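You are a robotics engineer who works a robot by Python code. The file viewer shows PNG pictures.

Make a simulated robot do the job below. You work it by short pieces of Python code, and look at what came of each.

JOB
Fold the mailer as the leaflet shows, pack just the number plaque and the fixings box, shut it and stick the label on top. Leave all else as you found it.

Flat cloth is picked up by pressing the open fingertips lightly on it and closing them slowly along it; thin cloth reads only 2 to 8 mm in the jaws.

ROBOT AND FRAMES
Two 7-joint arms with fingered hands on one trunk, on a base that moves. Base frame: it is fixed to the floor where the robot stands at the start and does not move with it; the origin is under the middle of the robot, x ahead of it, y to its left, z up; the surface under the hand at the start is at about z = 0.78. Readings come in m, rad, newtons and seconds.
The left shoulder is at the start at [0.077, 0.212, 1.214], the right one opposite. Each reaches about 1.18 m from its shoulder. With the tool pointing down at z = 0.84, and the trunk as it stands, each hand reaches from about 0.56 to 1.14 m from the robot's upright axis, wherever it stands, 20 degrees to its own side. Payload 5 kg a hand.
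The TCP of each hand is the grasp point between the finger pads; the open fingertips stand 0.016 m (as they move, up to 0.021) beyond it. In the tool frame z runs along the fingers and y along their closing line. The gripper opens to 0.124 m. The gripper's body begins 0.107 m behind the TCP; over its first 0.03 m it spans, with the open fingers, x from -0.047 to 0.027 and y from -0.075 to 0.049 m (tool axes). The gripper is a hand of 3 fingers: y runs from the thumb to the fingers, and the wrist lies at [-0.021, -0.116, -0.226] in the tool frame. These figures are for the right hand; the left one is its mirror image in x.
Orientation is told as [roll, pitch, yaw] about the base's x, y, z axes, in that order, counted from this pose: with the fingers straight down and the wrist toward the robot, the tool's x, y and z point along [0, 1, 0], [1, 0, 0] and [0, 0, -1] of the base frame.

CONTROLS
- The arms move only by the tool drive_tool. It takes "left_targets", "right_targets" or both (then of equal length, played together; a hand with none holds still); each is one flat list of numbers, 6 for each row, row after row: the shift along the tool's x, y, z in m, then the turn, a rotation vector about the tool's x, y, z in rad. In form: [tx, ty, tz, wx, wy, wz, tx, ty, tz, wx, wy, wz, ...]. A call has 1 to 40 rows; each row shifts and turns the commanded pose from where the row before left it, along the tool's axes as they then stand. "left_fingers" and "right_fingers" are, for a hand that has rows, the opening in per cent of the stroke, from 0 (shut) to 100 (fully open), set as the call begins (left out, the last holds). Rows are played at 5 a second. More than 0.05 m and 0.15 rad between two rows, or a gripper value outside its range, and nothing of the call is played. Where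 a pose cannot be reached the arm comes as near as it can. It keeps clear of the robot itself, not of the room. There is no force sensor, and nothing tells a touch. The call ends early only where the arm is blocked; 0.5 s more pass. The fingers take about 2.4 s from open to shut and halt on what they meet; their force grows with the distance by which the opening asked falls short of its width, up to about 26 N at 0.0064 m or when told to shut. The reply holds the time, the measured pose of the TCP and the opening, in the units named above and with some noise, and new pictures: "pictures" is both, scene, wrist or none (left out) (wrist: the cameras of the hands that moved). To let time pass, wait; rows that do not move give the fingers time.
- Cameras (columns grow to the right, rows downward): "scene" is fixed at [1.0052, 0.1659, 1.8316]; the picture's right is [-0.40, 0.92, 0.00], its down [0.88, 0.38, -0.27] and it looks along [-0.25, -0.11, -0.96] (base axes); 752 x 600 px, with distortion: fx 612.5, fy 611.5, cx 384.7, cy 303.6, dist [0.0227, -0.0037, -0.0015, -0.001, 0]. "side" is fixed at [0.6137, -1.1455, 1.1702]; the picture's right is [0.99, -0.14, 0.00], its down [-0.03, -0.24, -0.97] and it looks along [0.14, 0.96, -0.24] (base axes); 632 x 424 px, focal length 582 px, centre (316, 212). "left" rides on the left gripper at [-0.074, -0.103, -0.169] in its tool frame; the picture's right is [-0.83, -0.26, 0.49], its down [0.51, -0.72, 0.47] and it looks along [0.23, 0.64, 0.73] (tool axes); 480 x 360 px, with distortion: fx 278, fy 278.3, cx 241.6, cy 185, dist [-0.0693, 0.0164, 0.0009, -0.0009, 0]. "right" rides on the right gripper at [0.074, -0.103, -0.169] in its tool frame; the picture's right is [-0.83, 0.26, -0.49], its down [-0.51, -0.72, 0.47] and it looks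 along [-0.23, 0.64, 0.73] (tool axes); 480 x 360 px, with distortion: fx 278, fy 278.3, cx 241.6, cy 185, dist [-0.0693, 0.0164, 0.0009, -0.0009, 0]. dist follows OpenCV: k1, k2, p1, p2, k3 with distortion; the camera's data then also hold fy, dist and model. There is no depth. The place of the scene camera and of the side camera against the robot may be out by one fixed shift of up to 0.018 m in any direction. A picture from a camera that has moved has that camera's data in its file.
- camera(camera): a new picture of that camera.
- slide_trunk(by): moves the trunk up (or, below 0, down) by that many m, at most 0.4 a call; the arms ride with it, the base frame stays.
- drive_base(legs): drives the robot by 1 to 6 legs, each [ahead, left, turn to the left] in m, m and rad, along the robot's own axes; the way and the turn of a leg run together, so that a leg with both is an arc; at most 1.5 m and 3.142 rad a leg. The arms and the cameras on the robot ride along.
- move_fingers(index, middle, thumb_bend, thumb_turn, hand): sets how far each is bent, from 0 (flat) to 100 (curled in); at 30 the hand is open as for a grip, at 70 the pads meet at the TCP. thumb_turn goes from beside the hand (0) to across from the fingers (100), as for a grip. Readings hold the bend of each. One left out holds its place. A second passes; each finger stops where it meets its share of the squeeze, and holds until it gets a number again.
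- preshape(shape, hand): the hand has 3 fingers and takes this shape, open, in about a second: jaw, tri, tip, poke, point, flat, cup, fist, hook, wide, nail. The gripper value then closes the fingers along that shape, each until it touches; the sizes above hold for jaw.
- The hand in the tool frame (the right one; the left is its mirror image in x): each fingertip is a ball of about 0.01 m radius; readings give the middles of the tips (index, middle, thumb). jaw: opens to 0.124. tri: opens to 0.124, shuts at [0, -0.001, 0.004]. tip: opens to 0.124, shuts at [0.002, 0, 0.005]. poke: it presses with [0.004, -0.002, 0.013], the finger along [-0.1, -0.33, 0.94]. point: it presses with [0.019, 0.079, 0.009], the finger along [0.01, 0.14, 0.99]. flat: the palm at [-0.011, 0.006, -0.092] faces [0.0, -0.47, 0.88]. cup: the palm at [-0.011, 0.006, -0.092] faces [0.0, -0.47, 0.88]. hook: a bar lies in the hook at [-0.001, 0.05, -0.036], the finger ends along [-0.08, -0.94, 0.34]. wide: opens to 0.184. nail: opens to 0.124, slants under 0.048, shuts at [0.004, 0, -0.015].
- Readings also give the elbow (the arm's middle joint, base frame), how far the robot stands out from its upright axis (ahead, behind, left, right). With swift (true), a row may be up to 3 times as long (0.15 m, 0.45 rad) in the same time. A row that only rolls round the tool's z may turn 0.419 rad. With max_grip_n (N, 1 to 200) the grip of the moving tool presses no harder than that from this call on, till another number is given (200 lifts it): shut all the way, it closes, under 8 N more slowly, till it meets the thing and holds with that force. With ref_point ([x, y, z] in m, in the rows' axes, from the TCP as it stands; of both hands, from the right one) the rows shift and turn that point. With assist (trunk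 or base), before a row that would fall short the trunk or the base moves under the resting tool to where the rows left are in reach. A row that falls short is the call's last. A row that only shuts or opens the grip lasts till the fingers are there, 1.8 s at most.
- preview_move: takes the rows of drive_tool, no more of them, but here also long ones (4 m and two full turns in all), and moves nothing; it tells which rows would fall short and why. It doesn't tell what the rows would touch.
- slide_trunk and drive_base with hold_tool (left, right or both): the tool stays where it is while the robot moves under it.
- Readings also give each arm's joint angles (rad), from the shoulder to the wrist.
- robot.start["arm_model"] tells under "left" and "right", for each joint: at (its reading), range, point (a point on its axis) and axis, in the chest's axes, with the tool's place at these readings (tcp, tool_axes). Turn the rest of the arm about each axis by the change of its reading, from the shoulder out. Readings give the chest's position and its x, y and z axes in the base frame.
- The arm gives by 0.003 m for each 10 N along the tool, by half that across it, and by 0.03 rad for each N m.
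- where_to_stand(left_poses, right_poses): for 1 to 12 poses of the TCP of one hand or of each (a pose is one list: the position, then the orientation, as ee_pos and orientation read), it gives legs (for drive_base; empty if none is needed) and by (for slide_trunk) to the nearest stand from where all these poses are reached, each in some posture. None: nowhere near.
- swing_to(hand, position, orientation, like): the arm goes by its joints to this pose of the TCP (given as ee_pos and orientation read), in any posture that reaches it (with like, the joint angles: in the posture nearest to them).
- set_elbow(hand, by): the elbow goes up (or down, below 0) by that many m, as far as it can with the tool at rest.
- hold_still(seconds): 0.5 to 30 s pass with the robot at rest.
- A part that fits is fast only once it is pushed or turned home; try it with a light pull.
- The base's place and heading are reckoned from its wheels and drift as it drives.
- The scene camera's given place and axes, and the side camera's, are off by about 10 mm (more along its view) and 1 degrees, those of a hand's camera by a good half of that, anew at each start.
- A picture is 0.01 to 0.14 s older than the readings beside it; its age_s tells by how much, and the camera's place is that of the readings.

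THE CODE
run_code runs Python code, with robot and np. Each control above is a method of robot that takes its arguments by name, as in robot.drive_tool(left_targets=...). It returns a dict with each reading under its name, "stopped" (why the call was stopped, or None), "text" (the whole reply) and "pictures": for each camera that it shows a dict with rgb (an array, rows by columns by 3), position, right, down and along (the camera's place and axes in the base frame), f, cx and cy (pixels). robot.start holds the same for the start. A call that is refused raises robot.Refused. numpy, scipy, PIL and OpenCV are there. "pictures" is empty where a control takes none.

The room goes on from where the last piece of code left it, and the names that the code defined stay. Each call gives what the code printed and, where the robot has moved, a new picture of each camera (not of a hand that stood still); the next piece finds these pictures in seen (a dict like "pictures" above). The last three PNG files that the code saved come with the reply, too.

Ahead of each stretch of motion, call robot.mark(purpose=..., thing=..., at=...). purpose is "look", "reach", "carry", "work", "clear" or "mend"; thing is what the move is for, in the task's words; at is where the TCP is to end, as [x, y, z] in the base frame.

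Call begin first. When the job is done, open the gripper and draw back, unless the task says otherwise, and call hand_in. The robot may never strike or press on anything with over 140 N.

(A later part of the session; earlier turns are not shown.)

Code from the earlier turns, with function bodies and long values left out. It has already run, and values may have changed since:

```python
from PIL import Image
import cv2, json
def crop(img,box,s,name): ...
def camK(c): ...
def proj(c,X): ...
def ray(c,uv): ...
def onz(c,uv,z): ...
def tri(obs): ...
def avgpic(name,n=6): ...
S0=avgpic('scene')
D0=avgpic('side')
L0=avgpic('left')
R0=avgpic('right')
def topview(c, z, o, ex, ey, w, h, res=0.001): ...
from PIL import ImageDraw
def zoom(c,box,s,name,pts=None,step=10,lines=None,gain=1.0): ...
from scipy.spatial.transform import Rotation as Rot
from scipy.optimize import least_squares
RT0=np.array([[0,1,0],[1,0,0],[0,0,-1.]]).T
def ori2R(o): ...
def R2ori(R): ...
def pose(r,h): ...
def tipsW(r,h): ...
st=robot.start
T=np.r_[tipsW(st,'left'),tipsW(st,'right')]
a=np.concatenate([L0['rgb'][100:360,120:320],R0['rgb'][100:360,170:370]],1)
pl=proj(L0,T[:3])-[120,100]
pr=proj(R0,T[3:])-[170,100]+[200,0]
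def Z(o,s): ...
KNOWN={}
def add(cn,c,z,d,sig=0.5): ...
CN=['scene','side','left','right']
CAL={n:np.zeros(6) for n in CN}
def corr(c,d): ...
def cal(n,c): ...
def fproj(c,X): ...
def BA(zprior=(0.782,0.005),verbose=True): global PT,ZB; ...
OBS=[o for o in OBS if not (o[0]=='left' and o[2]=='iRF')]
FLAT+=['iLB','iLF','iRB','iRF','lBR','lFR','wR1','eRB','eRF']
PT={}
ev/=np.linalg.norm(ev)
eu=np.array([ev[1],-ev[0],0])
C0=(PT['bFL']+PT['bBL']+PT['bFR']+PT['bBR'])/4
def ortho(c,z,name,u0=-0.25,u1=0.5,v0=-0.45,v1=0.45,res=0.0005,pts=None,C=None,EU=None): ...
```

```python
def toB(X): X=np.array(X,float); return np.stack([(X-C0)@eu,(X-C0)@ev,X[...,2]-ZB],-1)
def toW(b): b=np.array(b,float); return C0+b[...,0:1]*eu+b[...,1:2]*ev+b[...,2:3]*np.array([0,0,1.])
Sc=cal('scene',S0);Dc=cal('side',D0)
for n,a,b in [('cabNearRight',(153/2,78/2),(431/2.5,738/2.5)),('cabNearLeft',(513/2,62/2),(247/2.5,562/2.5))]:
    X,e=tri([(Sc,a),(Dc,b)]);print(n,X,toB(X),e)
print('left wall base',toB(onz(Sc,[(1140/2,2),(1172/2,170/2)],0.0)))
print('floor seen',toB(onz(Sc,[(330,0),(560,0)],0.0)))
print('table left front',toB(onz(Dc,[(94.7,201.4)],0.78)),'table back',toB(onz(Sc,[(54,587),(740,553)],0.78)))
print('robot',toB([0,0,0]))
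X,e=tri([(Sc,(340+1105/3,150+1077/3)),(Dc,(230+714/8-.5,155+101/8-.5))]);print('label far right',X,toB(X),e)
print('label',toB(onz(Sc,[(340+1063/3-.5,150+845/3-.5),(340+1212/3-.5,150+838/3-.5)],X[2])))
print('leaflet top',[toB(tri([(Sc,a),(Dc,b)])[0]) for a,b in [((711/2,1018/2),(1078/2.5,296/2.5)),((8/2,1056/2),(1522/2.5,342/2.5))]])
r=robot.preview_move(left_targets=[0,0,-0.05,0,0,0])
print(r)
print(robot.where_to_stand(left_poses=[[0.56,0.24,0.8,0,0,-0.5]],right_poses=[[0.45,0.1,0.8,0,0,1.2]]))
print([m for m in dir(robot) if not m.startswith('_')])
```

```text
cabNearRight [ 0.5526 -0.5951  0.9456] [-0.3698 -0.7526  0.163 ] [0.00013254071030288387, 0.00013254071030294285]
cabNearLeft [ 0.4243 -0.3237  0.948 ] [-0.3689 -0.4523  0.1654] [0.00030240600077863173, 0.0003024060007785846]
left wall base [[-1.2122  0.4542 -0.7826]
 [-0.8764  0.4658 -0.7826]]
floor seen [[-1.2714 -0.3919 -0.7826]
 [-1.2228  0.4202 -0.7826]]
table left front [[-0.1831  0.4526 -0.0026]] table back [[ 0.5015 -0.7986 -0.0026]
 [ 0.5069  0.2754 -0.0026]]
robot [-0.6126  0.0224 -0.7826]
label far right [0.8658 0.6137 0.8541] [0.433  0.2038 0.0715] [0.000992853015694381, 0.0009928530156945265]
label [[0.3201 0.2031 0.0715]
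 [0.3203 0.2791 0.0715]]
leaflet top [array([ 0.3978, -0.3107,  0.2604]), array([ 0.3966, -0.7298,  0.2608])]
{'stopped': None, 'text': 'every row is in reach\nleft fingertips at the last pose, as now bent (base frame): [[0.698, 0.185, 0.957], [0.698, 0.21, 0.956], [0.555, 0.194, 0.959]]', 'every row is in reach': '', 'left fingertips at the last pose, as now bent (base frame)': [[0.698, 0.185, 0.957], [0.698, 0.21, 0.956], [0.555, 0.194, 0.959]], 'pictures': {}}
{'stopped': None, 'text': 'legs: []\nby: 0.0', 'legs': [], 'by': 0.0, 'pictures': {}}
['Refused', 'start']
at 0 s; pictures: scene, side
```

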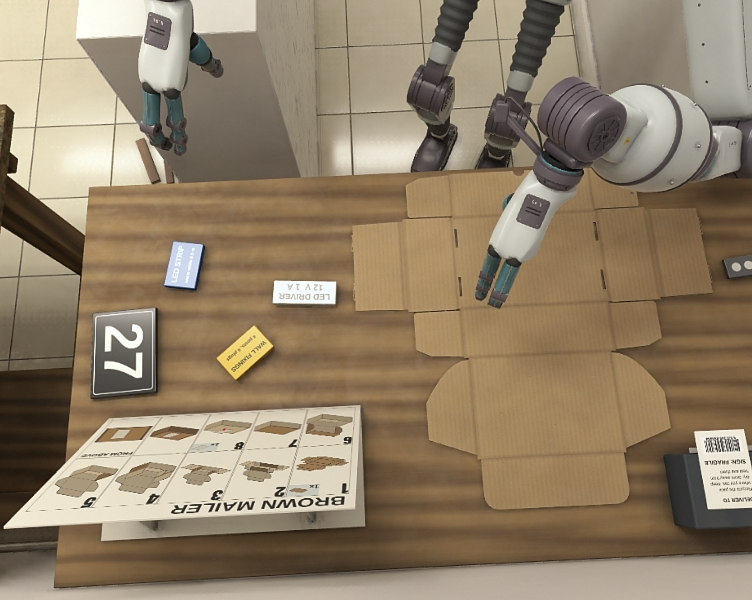

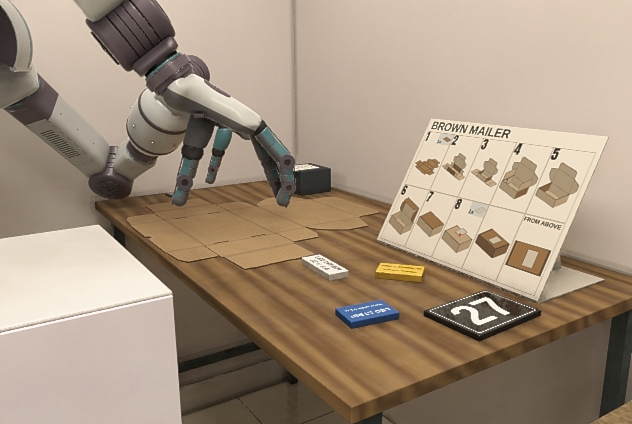

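```python
AM=robot.start['arm_model']
def rod(a,t):
    K=np.array([[0,-a[2],a[1]],[a[2],0,-a[0]],[-a[1],a[0],0]]);return np.eye(3)+np.sin(t)*K+(1-np.cos(t))*K@K
ARM={}
for h in ['left','right']:
    m=AM[h];ax=np.array(m['axis']);ax/=np.linalg.norm(ax,axis=1,keepdims=True)
    U,_,Vt=np.linalg.svd(np.array(m['tool_axes']).T)
    ARM[h]=dict(q0=np.array(m['at']),lim=np.array(m['range']),pt=np.array(m['point']),ax=ax,tcp=np.array(m['tcp']),R=U@Vt)
def chest(r): return np.array(r['chest position'],float),np.array(r['chest axes'],float).T
def fk(h,q,ch):
    a=ARM[h];R=ch[1].copy();t=ch[0].copy();P=[];A=[]
    for i in range(7):
        P.append(R@a['pt'][i]+t);A.append(R@a['ax'][i])
        Ri=rod(a['ax'][i],q[i]-a['q0'][i]); t=R@(a['pt'][i]-Ri@a['pt'][i])+t; R=R@Ri
    return R@a['tcp']+t,R@a['R'],np.array(P),np.array(A)
def jac(p,P,A): return np.r_[np.cross(A,p-P).T,A.T]
def rv(R): return cv2.Rodrigues(np.ascontiguousarray(R))[0].ravel()
def ik(h,q,ch,p,R,n=30):
    q=np.array(q,float);lim=ARM[h]['lim']
    for i in range(n):
        pp,RR,P,A=fk(h,q,ch);e=np.r_[p-pp,rv(R@RR.T)]
        if np.linalg.norm(e)<2e-4:break
        J=jac(pp,P,A);free=np.ones(7)
        for k in range(3):
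            Jf=J*free;dq=Jf.T@np.linalg.solve(Jf@Jf.T+1e-4*np.eye(6),e)
            dq*=min(1,0.4/np.abs(dq).max())
            bad=((q+dq<lim[:,0]+0.03)&(dq<0))|((q+dq>lim[:,1]-0.03)&(dq>0))
            if not bad.any():break
            free[bad]=0
        q=np.clip(q+dq,lim[:,0]+0.03,lim[:,1]-0.03)
    pp,RR,P,A=fk(h,q,ch)
    return q,np.linalg.norm(np.r_[p-pp,0.2*rv(R@RR.T)])
for h in ARM:
    p,R,P,A=fk(h,st[h+'_joint angles'],chest(st));print(p,st[h+'_ee_pos'],P[3],st[h+'_elbow'],np.linalg.norm(P[3]-P[1]),np.linalg.norm(P[5]-P[3]))
# everything below in table frame (u,v,z over the board's top)
BW=np.array([eu,ev,[0,0,1.]]).T
def armsph(P):
    S=[];sh,el,wr,w7=P[1],P[3],P[5],P[6]
    for t in np.linspace(0.1,1,7): S.append(np.r_[sh+(el-sh)*t,0.065])
    for t,r_ in [(0.15,.05),(0.3,.05),(0.45,.06),(0.6,.075),(0.72,.075),(0.85,.055),(1,.06)]: S.append(np.r_[el+(wr-el)*t,r_])
    S.append(np.r_[w7,0.042]);return np.array(S)
def boxd(X,lo,hi):
    d=np.maximum(np.array(lo)-X,X-np.array(hi));return np.linalg.norm(np.maximum(d,0),axis=-1)+np.minimum(d.max(-1),0)
ROOM=dict(table=([-0.183,-0.8,-0.04],[0.505,0.455,-0.002]),cab=([-1.2,-0.755,-0.8],[-0.368,-0.45,0.167]),wallL=([-2,0.465,-1],[1,1,2]),wallB=([0.515,-2,-1],[1,1,2]),disp=([0.345,0.178,0],[0.465,0.31,0.072]),
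 lf1=([0.243,-0.733,0],[0.44,-0.308,0.06]),lf2=([0.278,-0.733,0.06],[0.44,-0.308,0.13]),lf3=([0.32,-0.733,0.13],[0.44,-0.308,0.2]),lf4=([0.36,-0.733,0.2],[0.44,-0.308,0.265]),
 driver=([0.02,-0.457,0],[0.07,-0.345,0.012]),strip=([-0.063,-0.648,0],[0.028,-0.58,0.01]),remote=([0.015,0.34,0],[0.058,0.45,0.01]))
def roomclear(S,skip=()):
    d={k:(boxd(S[:,:3],*b)-S[:,3]).min() for k,b in ROOM.items() if k not in skip};k=min(d,key=d.get);return d[k],k
def Rz(a): return rod([0,0,1],np.radians(a))
def Ry(a): return rod([0,1,0],np.radians(a))
def Rx(a): return rod([1,0,0],np.radians(a))
def TR(yaw,tilt=0,roll=0):  # tilt>0: tool z leans toward where the fingers face
    return Rz(yaw)@Ry(-tilt)@Rx(roll)@RT0
def stance(u,v,hd): 
    c,R=chest(st); return np.array([u,v,-ZB])+Rz(hd)@c,Rz(hd)@R
def flatpose(tip,psi,al):
    R=TR(psi,90-al-52);return np.array(tip)-R@np.array([0,0.13,-0.025]),R
def family(h,ch,p,R,n=25):
    out=[];rng=np.random.default_rng(0);lim=ARM[h]['lim']
    for i in range(n):
        q=ARM[h]['q0']+rng.normal(size=7)*[.8,.9,.8,.3,1,.6,1];q=np.clip(q,lim[:,0]+.1,lim[:,1]-.1)
        q,e=ik(h,q,ch,p,R)
        if e<1e-3:
            P=fk(h,q,ch)[2];out.append((roomclear(armsph(P)),np.minimum(q-lim[:,0],lim[:,1]-q).min(),q,P[3]))
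    return out
o=np.array([-0.136,0,0])
KP=[('right','backIn',flatpose(o+[.14,-.23,.009],80,25)),('right','backUp',flatpose(o+[.06,-.11,.07],70,25)),('right','front0',flatpose(o+[-.16,-.07,-.015],45,35)),('right','front1',flatpose(o+[-.06,-.07,.065],45,35)),('right','side0',flatpose(o+[-.07,-.2,-.015],30,35)),('right','roll',(o+[0,-.125,.025],TR(90))),('right','plaque',(np.array([.135,-.71,.012]),TR(-88))),('right','plaque2',(np.array([.135,-.71,.012]),TR(92))),('right','pack',(o+[0.02,0,.015],TR(0))),
('left','hold0',flatpose([-.075,0,.01],-20,45)),('left','hold1',flatpose(o+[-.075,0,.0],-20,45)),('left','hold2',flatpose(o+[.02,0,.01],-70,55)),('left','side0',flatpose(o+[-.07,.2,-.015],-30,35)),('left','roll',(o+[0,.125,.025],TR(-90))),('left','label',(np.array([.33,.24,.072]),TR(0,60)))]
for sv in [(-0.8,-0.08,0),(-0.88,-0.08,0)]:
    ch=stance(*sv);print(sv)
    for h,n,(p,R) in KP:
        F=family(h,ch,p,R)
        G=[f for f in F if f[0][0]>0.02 and f[1]>0.12]
        if not G: print(h,n,'none',len(F));continue
        G.sort(key=lambda f:f[3][2])
        print(h,n,len(G),'lo',np.round(G[0][3],2),np.round(G[0][2],1),'hi',np.round(G[-1][3],2),np.round(G[-1][2],1))
```

```text
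[0.6265 0.1939 0.9107] [0.6269, 0.1931, 0.9114] [0.2779 0.4903 0.8785] [0.28, 0.4895, 0.88] 0.4797076678395472 0.44303778261322324
[ 0.6086 -0.3323  0.9847] [0.6093, -0.3325, 0.9857] [ 0.2468 -0.5192  1.5394] [0.2502, -0.5203, 1.5382] 0.479759926533261 0.4430264733061402
(-0.8, -0.08, 0)
right backIn 7 lo [-0.36 -0.6   0.42] [-1.   2.4  0.8  1.3 -0.   0.8  1.2] hi [-0.34 -0.59  0.45] [-0.9  2.4  0.6  1.3  0.2  0.8  1.1]
right backUp 11 lo [-0.42 -0.66  0.42] [-1.   2.2  1.   1.8  2.3 -0.3 -1. ] hi [-0.37 -0.59  0.54] [-0.7  2.4  0.5  1.8  0.6  0.3  0.9]
right front0 none 20
right front1 none 24
right side0 2 lo [-0.4  -0.64  0.5 ] [-0.7  2.3  0.3  2.4 -0.2 -0.8  2. ] hi [-0.38 -0.61  0.52] [-0.7  2.4  0.3  2.4 -0.2 -0.8  2.1]
right roll none 20
right plaque 3 lo [-0.32 -0.5   0.27] [ 1.6  0.5 -0.6  0.5  0.1 -1.4  1.4] hi [-0.32 -0.51  0.29] [ 1.7  0.5 -0.9  0.5  0.4 -1.4  1.5]
code11:27: RuntimeWarning: divide by zero encountered in scalar divide
  dq*=min(1,0.4/np.abs(dq).max())
right plaque2 none 0
right pack none 3
left hold0 7 lo [-0.62  0.15 -0.04] [ 0.7  0.  -0.1  2.2  0.2 -1.8 -0.1] hi [-0.57  0.36  0.04] [ 0.8  0.5 -0.5  2.2  0.5 -1.6  0.4]
left hold1 none 23
left hold2 3 lo [-0.5   0.35  0.06] [ 1.   0.5 -0.3  1.9  0.9 -1.9 -0.6] hi [-0.5   0.36  0.07] [ 1.   0.5 -0.4  1.9  1.  -1.8 -0.6]
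left side0 10 lo [-0.74  0.14 -0.05] [ 0.4 -0.   0.6  2.3  0.7 -1.8 -0.8] hi [-0.25  0.07  0.47] [ 2.2 -0.2  2.4  2.3 -0.8 -1.5 -2.8]
left roll 4 lo [-0.5   0.31  0.05] [ 1.   0.4 -0.1  1.8  1.2 -1.9 -1.1] hi [-0.5   0.37  0.08] [ 1.   0.6 -0.3  1.8  1.3 -1.7 -1. ]
left label 25 lo [-0.36  0.2   0.12] [ 1.3  0.1  0.1  0.8 -0.8  0.2  0.8] hi [-0.32  0.33  0.26] [ 1.7  0.5 -1.6  0.8 -1.2 -0.6  2.7]
(-0.88, -0.08, 0)
right backIn none 10
right backUp 6 lo [-0.46 -0.62  0.43] [-1.   2.3  1.   1.6  2.6 -0.4 -1.3] hi [-0.43 -0.58  0.5 ] [-0.8  2.4  0.7  1.6  0.1  0.4  1.3]
right front0 8 lo [-0.47 -0.64  0.42] [-1.   2.3  0.8  2.3  0.2 -0.7  1.4] hi [-0.43 -0.59  0.47] [-0.9  2.4  0.6  2.3  0.  -0.7  1.7]
right front1 11 lo [-0.48 -0.65  0.44] [-1.   2.2  1.   2.2  0.7 -0.6  1. ] hi [-0.45 -0.61  0.52] [-0.7  2.4  0.7  2.2  0.5 -0.5  1.3]
right side0 4 lo [-0.48 -0.64  0.49] [-0.8  2.3  0.5  2.2  0.  -0.6  1.8] hi [-0.45 -0.59  0.54] [-0.7  2.4  0.3  2.2 -0.1 -0.6  2.1]
right roll none 17
right plaque none 0
right plaque2 none 0
right pack none 3
left hold0 12 lo [-0.63  0.14 -0.02] [ 0.8  0.  -0.1  2.   0.2 -1.8 -0.2] hi [-0.58  0.37  0.08] [ 1.   0.6 -0.6  2.   0.6 -1.5  0.4]
left hold1 7 lo [-0.75  0.15 -0.05] [ 0.5  0.  -0.1  2.3  0.2 -1.8 -0.1] hi [-0.69  0.37  0.03] [ 0.7  0.6 -0.5  2.3  0.5 -1.6  0.4]
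left hold2 6 lo [-0.53  0.31  0.08] [ 1.1  0.4 -0.3  1.7  0.9 -1.8 -0.7] hi [-0.52  0.38  0.13] [ 1.2  0.6 -0.6  1.7  1.1 -1.7 -0.6]
left side0 10 lo [-0.76  0.17 -0.05] [ 0.5  0.   0.5  2.1  0.6 -1.7 -0.8] hi [-0.33  0.06  0.5 ] [ 2.3 -0.2  2.4  2.1 -0.8 -1.4 -2.7]
left roll 9 lo [-0.52  0.28  0.07] [ 1.1  0.3 -0.1  1.5  1.1 -1.9 -1.2] hi [-0.52  0.36  0.12] [ 1.2  0.5 -0.4  1.5  1.3 -1.7 -1.1]
left label none 0
at 0 s; pictures: none, as the robot has not moved
```

```python
import warnings,time; warnings.filterwarnings('ignore')
def family(h,ch,p,R,n=60,seed=0):
    out=[];rng=np.random.default_rng(seed);lim=ARM[h]['lim']
    for i in range(n):
        q=lim[:,0]+(lim[:,1]-lim[:,0])*rng.uniform(.1,.9,7)
        q,e=ik(h,q,ch,p,R,25)
        if e<1e-3:
            P=fk(h,q,ch)[2];out.append((roomclear(armsph(P)),np.minimum(q-lim[:,0],lim[:,1]-q).min(),q,P[3]))
    return out
t0=time.time()
for sv in [(-0.82,-0.08,0)]:
    ch=stance(*sv);print(sv)
    for h,n,(p,R) in KP:
        F=family(h,ch,p,R,90)
        G=[f for f in F if f[0][0]>0.02 and f[1]>0.08]
        print(h,n,len(F),len(G))
        for br,sel in [('A',lambda q:q[1]<1.57 and q[5]<0),('A+',lambda q:q[1]<1.57 and q[5]>0),('B',lambda q:q[1]>1.57)]:
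            g=sorted([f for f in G if sel(f[2])],key=lambda f:f[3][2])
            if g: print('   ',br,len(g),'lo',np.round(g[0][3],2),np.round(g[0][2],1),'hi',np.round(g[-1][3],2),np.round(g[-1][2],1))
print(time.time()-t0)
```

```text
(-0.82, -0.08, 0)
right backIn 66 30
    A 8 lo [-0.44 -0.62  0.26] [ 1.5  0.8 -1.2  1.2  2.1 -1.  -1.4] hi [-0.4  -0.62  0.37] [ 1.9  0.8 -2.   1.2  2.8 -0.8 -1.7]
    A+ 19 lo [-0.44 -0.62  0.27] [ 1.6  0.8 -1.3  1.2 -1.   1.   1.7] hi [-0.26 -0.28  0.44] [ 2.2 -0.1  2.5  1.2  1.7  1.5  0.6]
    B 3 lo [-0.37 -0.59  0.42] [-1.   2.4  0.8  1.2 -0.   0.8  1.2] hi [-0.36 -0.58  0.43] [-1.   2.4  0.7  1.2  0.1  0.8  1.2]
right backUp 62 34
    A 10 lo [-0.53 -0.3  -0.  ] [ 0.9  0.   0.2  1.8  0.8 -1.8 -1. ] hi [-0.41 -0.64  0.46] [ 2.2  0.9 -2.3  1.8  2.7 -0.3 -1.4]
    A+ 14 lo [-0.54 -0.33 -0.  ] [ 0.9  0.1  0.1  1.8 -2.2  1.8  2.2] hi [-0.4  -0.61  0.5 ] [ 2.4  0.8 -2.5  1.8  0.1  0.3  1.3]
    B 10 lo [-0.43 -0.66  0.42] [-1.   2.2  1.   1.8  2.4 -0.4 -1.1] hi [-0.37 -0.58  0.54] [-0.7  2.5  0.5  1.8 -2.5 -0.3 -2.3]
right front0 62 0
right front1 67 39
    A 16 lo [-0.69 -0.31 -0.05] [ 0.6  0.  -0.1  2.4  0.5 -1.8 -0.4] hi [-0.43 -0.66  0.45] [ 2.2  0.9 -2.2  2.4  0.5 -0.7  1.1]
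    A+ 10 lo [-0.69 -0.29 -0.05] [ 0.5 -0.  -0.1  2.4 -2.7  1.8  2.7] hi [-0.42 -0.64  0.49] [ 2.3  0.9 -2.4  2.4 -2.7  0.6 -1.9]
    B 13 lo [-0.45 -0.67  0.42] [-1.   2.2  1.   2.4  0.6 -0.7  1. ] hi [-0.38 -0.58  0.57] [-0.6  2.5  0.5  2.4  0.2 -0.6  1.7]
right side0 66 12
    A 7 lo [-0.8  -0.28 -0.05] [ 0.3 -0.   0.2  2.4  0.4 -1.6 -0.6] hi [-0.77 -0.17 -0.03] [ 0.4 -0.3  0.3  2.4  0.3 -1.7 -0.8]
    A+ 2 lo [-0.8  -0.33 -0.04] [ 0.3  0.1  0.1  2.4 -2.7  1.5  2.7] hi [-0.81 -0.36 -0.04] [ 0.3  0.1  0.1  2.4 -2.7  1.5  2.8]
    B 3 lo [-0.42 -0.63  0.51] [-0.7  2.3  0.3  2.4 -0.1 -0.7  2. ] hi [-0.38 -0.59  0.54] [-0.7  2.5  0.2  2.4 -0.2 -0.8  2.2]
right roll 56 24
    A 9 lo [-0.49 -0.34  0.03] [ 1.   0.1 -0.2  1.7  0.9 -1.9 -1. ] hi [-0.34 -0.55  0.48] [ 2.3  0.6 -2.2  1.7  2.3 -0.5 -1. ]
    A+ 9 lo [-0.49 -0.32  0.03] [ 1.   0.1 -0.2  1.7 -2.3  1.9  2.1] hi [-0.33 -0.5   0.54] [ 2.4  0.5 -2.4  1.7 -0.4  0.4  1.8]
    B 6 lo [-0.36 -0.57  0.41] [-1.1  2.4  1.2  1.7 -1.1  0.7  2.3] hi [-0.35 -0.57  0.43] [-1.   2.5  1.1  1.7 -1.1  0.6  2.3]
right plaque 0 0
right plaque2 0 0
right pack 52 28
    A 21 lo [-0.56 -0.19 -0.  ] [ 0.8 -0.2 -0.5  1.9 -0.3 -1.6  0.4] hi [-0.28 -0.37  0.51] [ 2.3  0.2 -2.2  1.9  0.8 -1.1  2. ]
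    A+ 7 lo [-0.58 -0.16  0.  ] [ 0.8 -0.3 -0.4  1.9  2.8  1.6 -2.9] hi [-0.28 -0.38  0.49] [ 2.3  0.3 -2.2  1.9 -2.3  1.1 -1.2]
left hold0 62 21
    A 19 lo [-0.62  0.1  -0.03] [ 0.7 -0.1 -0.1  2.1  0.1 -1.8 -0.2] hi [-0.58  0.34  0.03] [ 0.8  0.5 -0.4  2.1  0.5 -1.6  0.3]
    A+ 2 lo [-0.58  0.34  0.03] [ 0.8  0.5 -0.5  2.1 -2.7  1.6 -2.8] hi [-0.57  0.36  0.05] [ 0.9  0.5 -0.5  2.1 -2.6  1.6 -2.8]
left hold1 60 17
    A 17 lo [-0.75  0.15 -0.05] [ 0.4  0.  -0.1  2.4  0.1 -1.8 -0.1] hi [-0.69  0.37  0.02] [ 0.6  0.5 -0.4  2.4  0.4 -1.7  0.4]
left hold2 56 4
    A 4 lo [-0.51  0.33  0.06] [ 1.   0.4 -0.3  1.9  0.9 -1.9 -0.6] hi [-0.51  0.35  0.07] [ 1.   0.5 -0.4  1.9  0.9 -1.8 -0.6]
left side0 81 20
    A 8 lo [-0.74  0.14 -0.05] [ 0.5 -0.   0.6  2.2  0.6 -1.8 -0.8] hi [-0.28  0.02  0.44] [ 2.2 -0.3  2.3  2.2 -0.8 -1.6 -2.7]
    A+ 12 lo [-0.75  0.16 -0.05] [ 0.4  0.   0.5  2.2 -2.5  1.7  2.3] hi [-0.27  0.06  0.48] [ 2.2 -0.2  2.4  2.2  2.3  1.5  0.3]
left roll 61 6
    A 4 lo [-0.5   0.3   0.05] [ 1.   0.4 -0.1  1.7  1.1 -1.9 -1.1] hi [-0.51  0.35  0.07] [ 1.   0.5 -0.2  1.7  1.2 -1.8 -1. ]
    A+ 2 lo [-0.51  0.31  0.05] [ 1.   0.4 -0.1  1.7 -2.   1.9  2.1] hi [-0.51  0.36  0.08] [ 1.   0.5 -0.3  1.7 -1.9  1.7  2.1]
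left label 63 59
    A 17 lo [-0.35  0.16  0.16] [ 1.4  0.   0.5  0.6  1.9 -0.3 -2.3] hi [-0.28  0.13  0.31] [ 1.9 -0.1  2.3  0.6  0.4 -0.8 -2.6]
    A+ 42 lo [-0.35  0.19  0.16] [ 1.4  0.1  0.1  0.6 -0.7  0.3  0.7] hi [-0.3   0.27  0.32] [ 1.9  0.3 -2.4  0.6  2.4  0.7 -0.1]
10.129372358322144
at 0 s; pictures: none, as the robot has not moved
```

```python
LOG=[]
def show(r):
    global last
    last=r;LOG.append({k:v for k,v in r.items() if k!='pictures'})
    print('t',r.get('clock'),'stopped',r['stopped'],'base',r['robot x, y, heading'],'trunk',r['trunk travel left (down, up)'])
    for h in ['left','right']:
        print(' ',h,'tcp',np.round(toB(r[h+'_ee_pos'])*1000,1),'ori',np.round(np.degrees(r[h+'_orientation']),1),'elbow',np.round(toB(r[h+'_elbow']),3),'q',np.round(r[h+'_joint angles'],2),'w',r[h+'_gripper_width'])
robot.mark(purpose='reach',thing='mailer',at=[0.627,0.193,1.05])
r=robot.slide_trunk(by=0.14);show(r);print(r['text'])
```

```text
t 2.2 stopped None base [-0.0018, -0.0003, 0.002] trunk [-0.549, 0.015]
  left tcp [ 36.8 -72.8 266.5] ori [-0.3  0.2 -0.1] elbow [-0.197  0.335  0.239] q [ 0.68  0.57 -0.4   2.15  0.46 -1.73  0.62] w 0.1235
  right tcp [-204.5 -540.4  341. ] ori [0.2 0.2 0.1] elbow [-0.679 -0.6    0.807] q [-0.4   2.21  0.28  2.16  1.05 -0.64  1.35] w 0.1238
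clock: 2.2
left_ee_pos: [0.6271, 0.1935, 1.0491]
left_orientation: [-0.005, 0.003, -0.001]
left_gripper_width: 0.1235
left_shape: jaw
left_bend: [30.0, 30.0, 30.0, 97.0]
left_fingertips: [[-0.0092, 0.0711, 0.0035], [0.0163, 0.0716, 0.0048], [-0.0004, -0.0723, 0.002]]
left_joint angles: [0.675, 0.571, -0.401, 2.15, 0.457, -1.733, 0.618]
left_elbow: [0.2407, 0.4609, 1.022]
right_ee_pos: [0.6105, -0.3324, 1.1236]
right_orientation: [0.003, 0.004, 0.001]
right_gripper_width: 0.1238
right_shape: jaw
right_bend: [30.0, 30.0, 30.0, 97.0]
right_fingertips: [[0.009, 0.0709, 0.0041], [-0.0156, 0.072, 0.006], [0.0002, -0.0716, 0.0022]]
right_joint angles: [-0.401, 2.208, 0.276, 2.161, 1.054, -0.635, 1.353]
right_elbow: [0.2075, -0.5908, 1.5894]
trunk travel left (down, up): [-0.549, 0.015]
robot x, y, heading: [-0.0018, -0.0003, 0.002]
stands out: [0.723, 0.26, 0.549, 0.688]
chest position: [-0.0009, 0.0003, 1.3687]
chest axes: [[0.9835, 0.0001, -0.181], [-0.0001, 1.0, -0.0001], [0.181, 0.0001, 0.9835]]
at 2 s; pictures: scene, right, left, side
```

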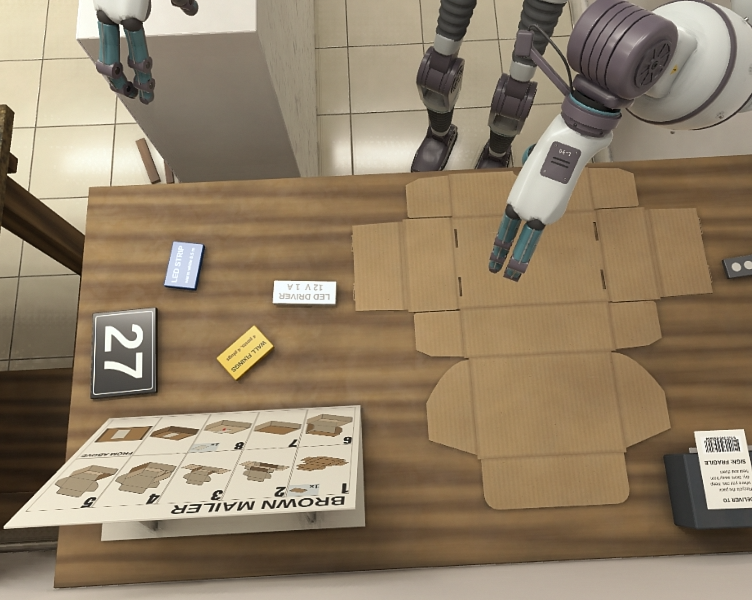

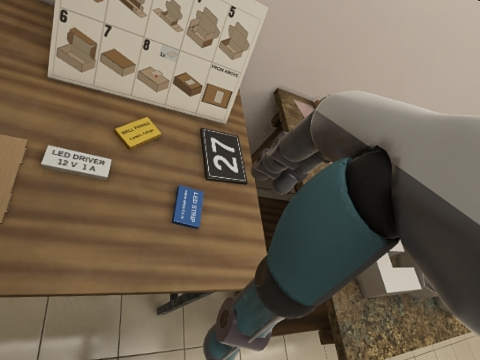

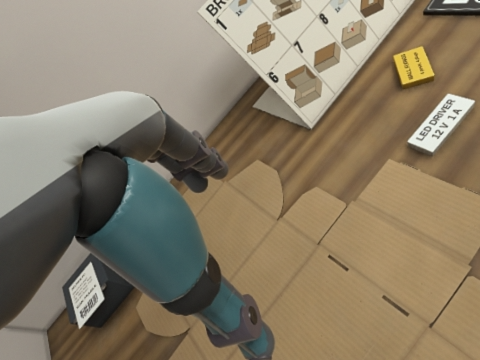

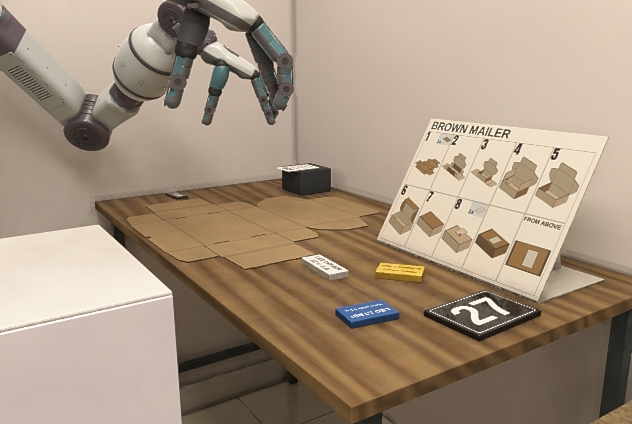

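```python
r1=last
S1=avgpic('scene',4); D1=avgpic('side',4); L1=avgpic('left',4); R1=avgpic('right',4)
T1=np.r_[tipsW(r1,'left'),tipsW(r1,'right')]
zoom(D1,(150,80,340,205),9,'a.png',pts=fproj(cal('side',D1),T1))
zoom(L1,(40,230,200,360),9,'b.png')
zoom(L1,(200,0,480,340),5,'c.png',pts=fproj(cal('left',L1),np.array(list(PT.values()))))
```

```text
at 2 s; pictures: a.png, b.png, c.png
```

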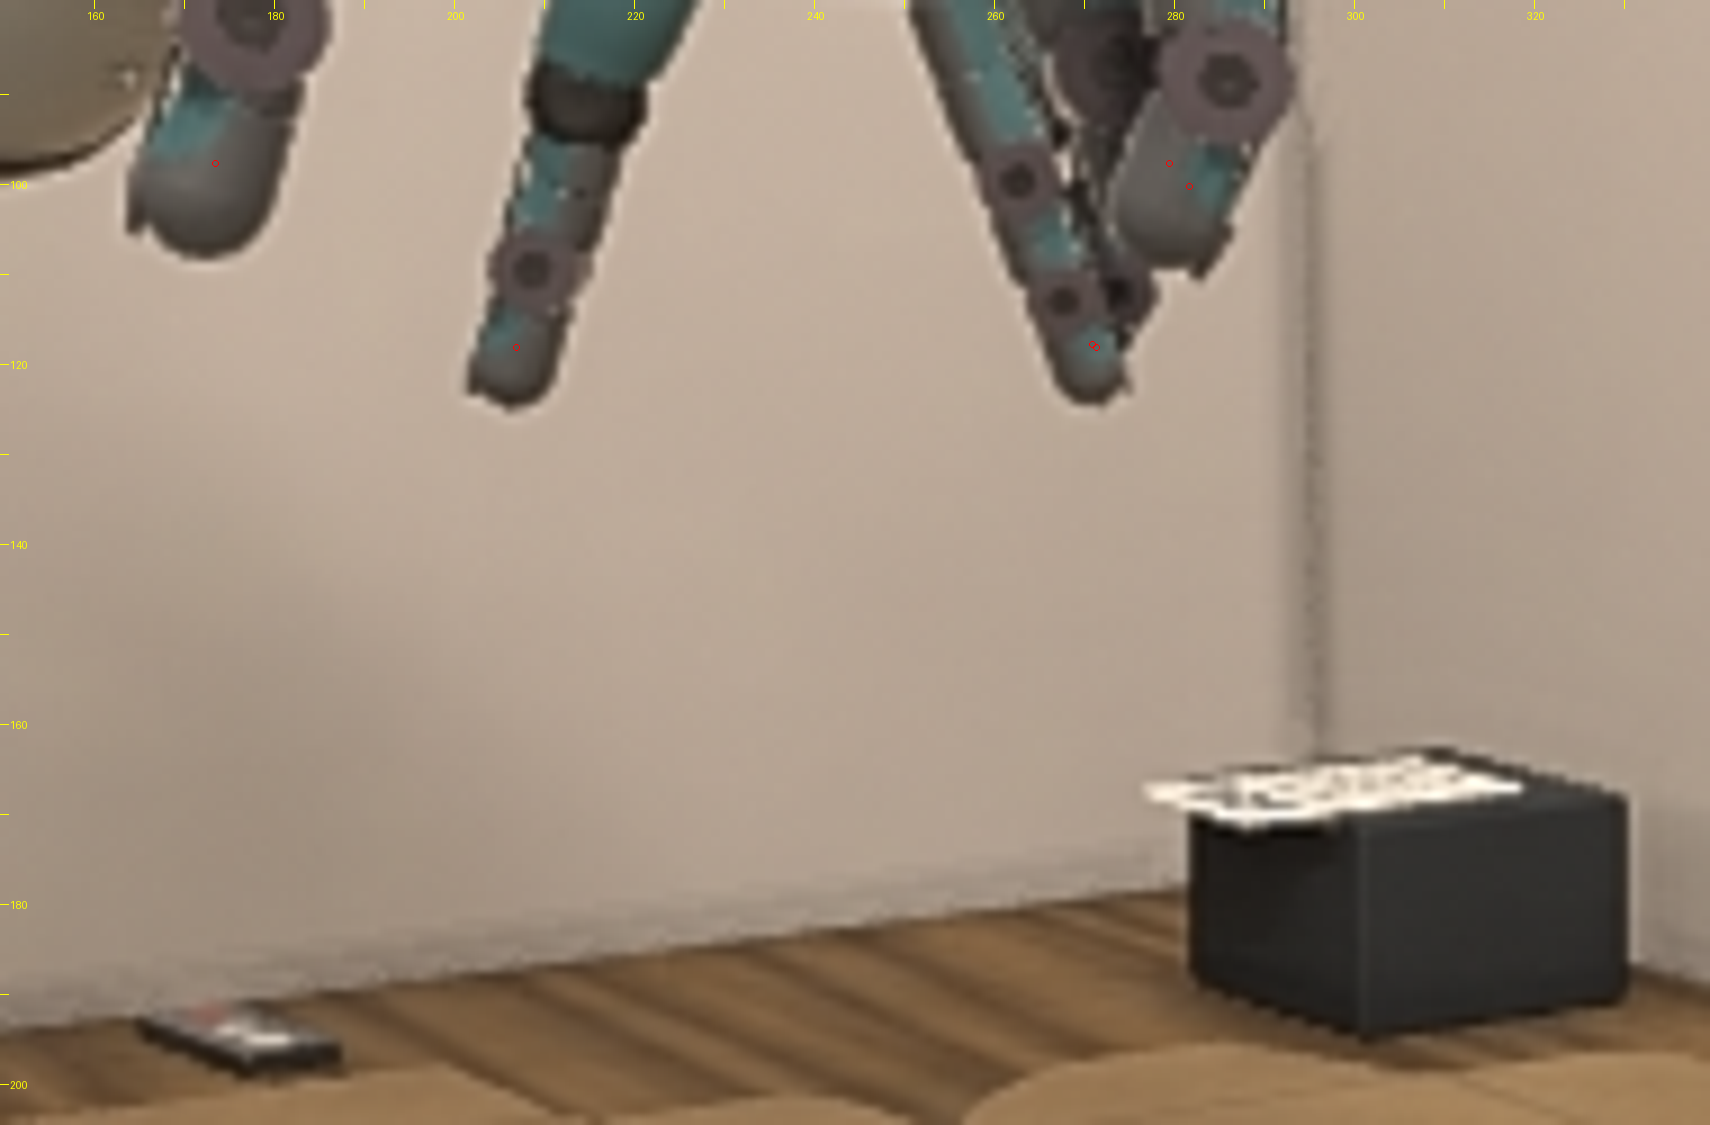

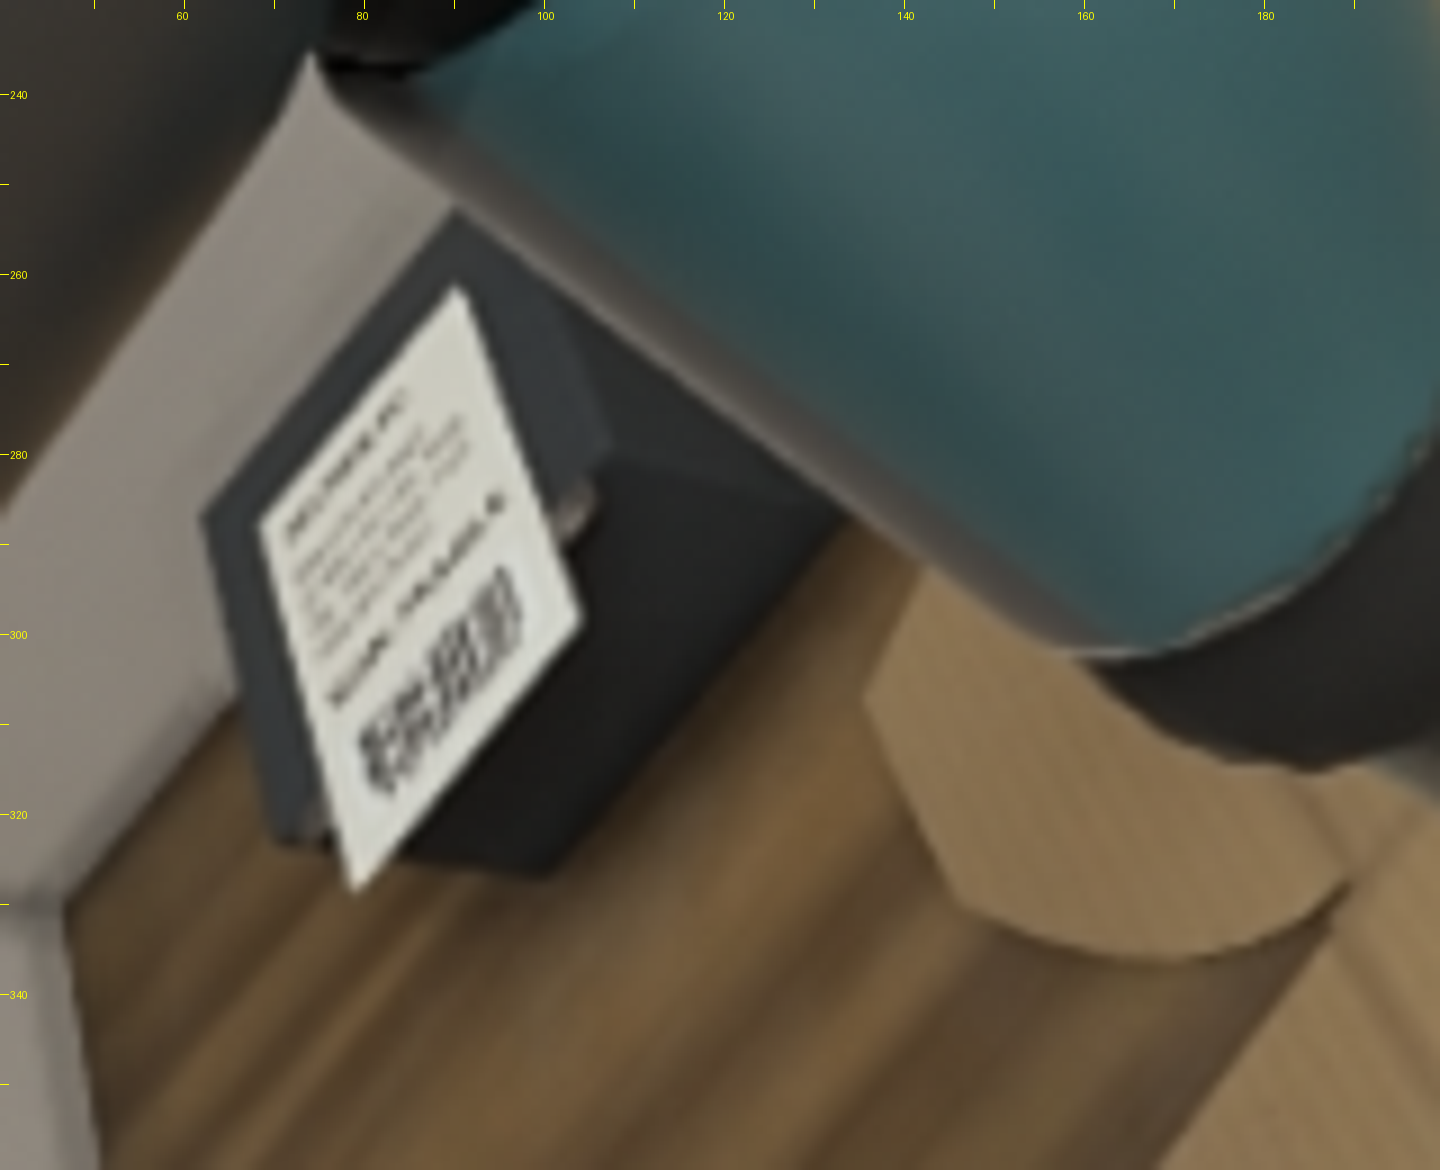

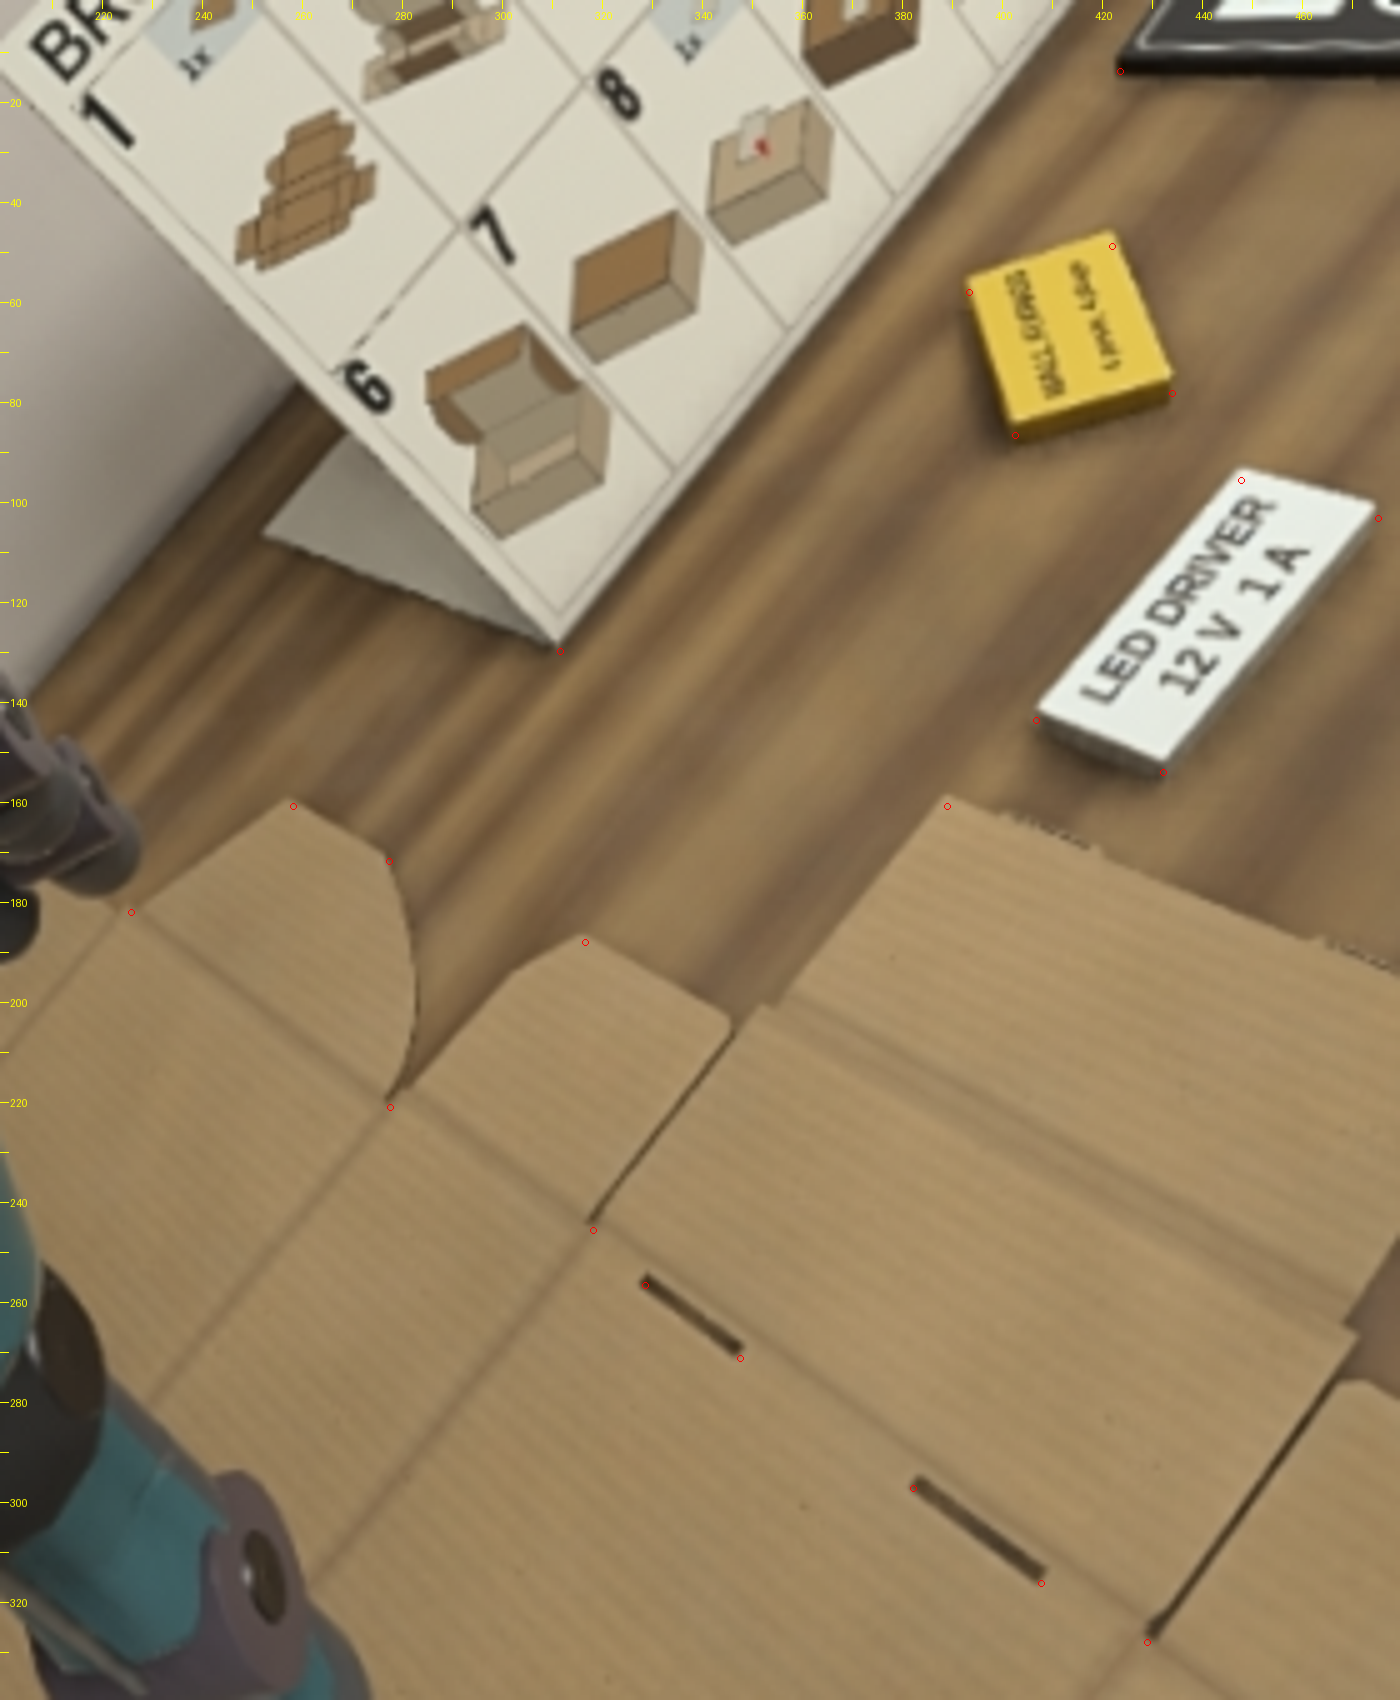

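```python
zoom(R1,(0,20,320,260),5,'a.png',pts=fproj(cal('right',R1),np.array(list(PT.values()))))
zoom(S1,(650,410,752,545),9,'b.png')
zoom(S1,(470,200,570,300),9,'c.png',pts=fproj(cal('scene',S1),T1))
```

```text
at 2 s; pictures: a.png, b.png, c.png
```

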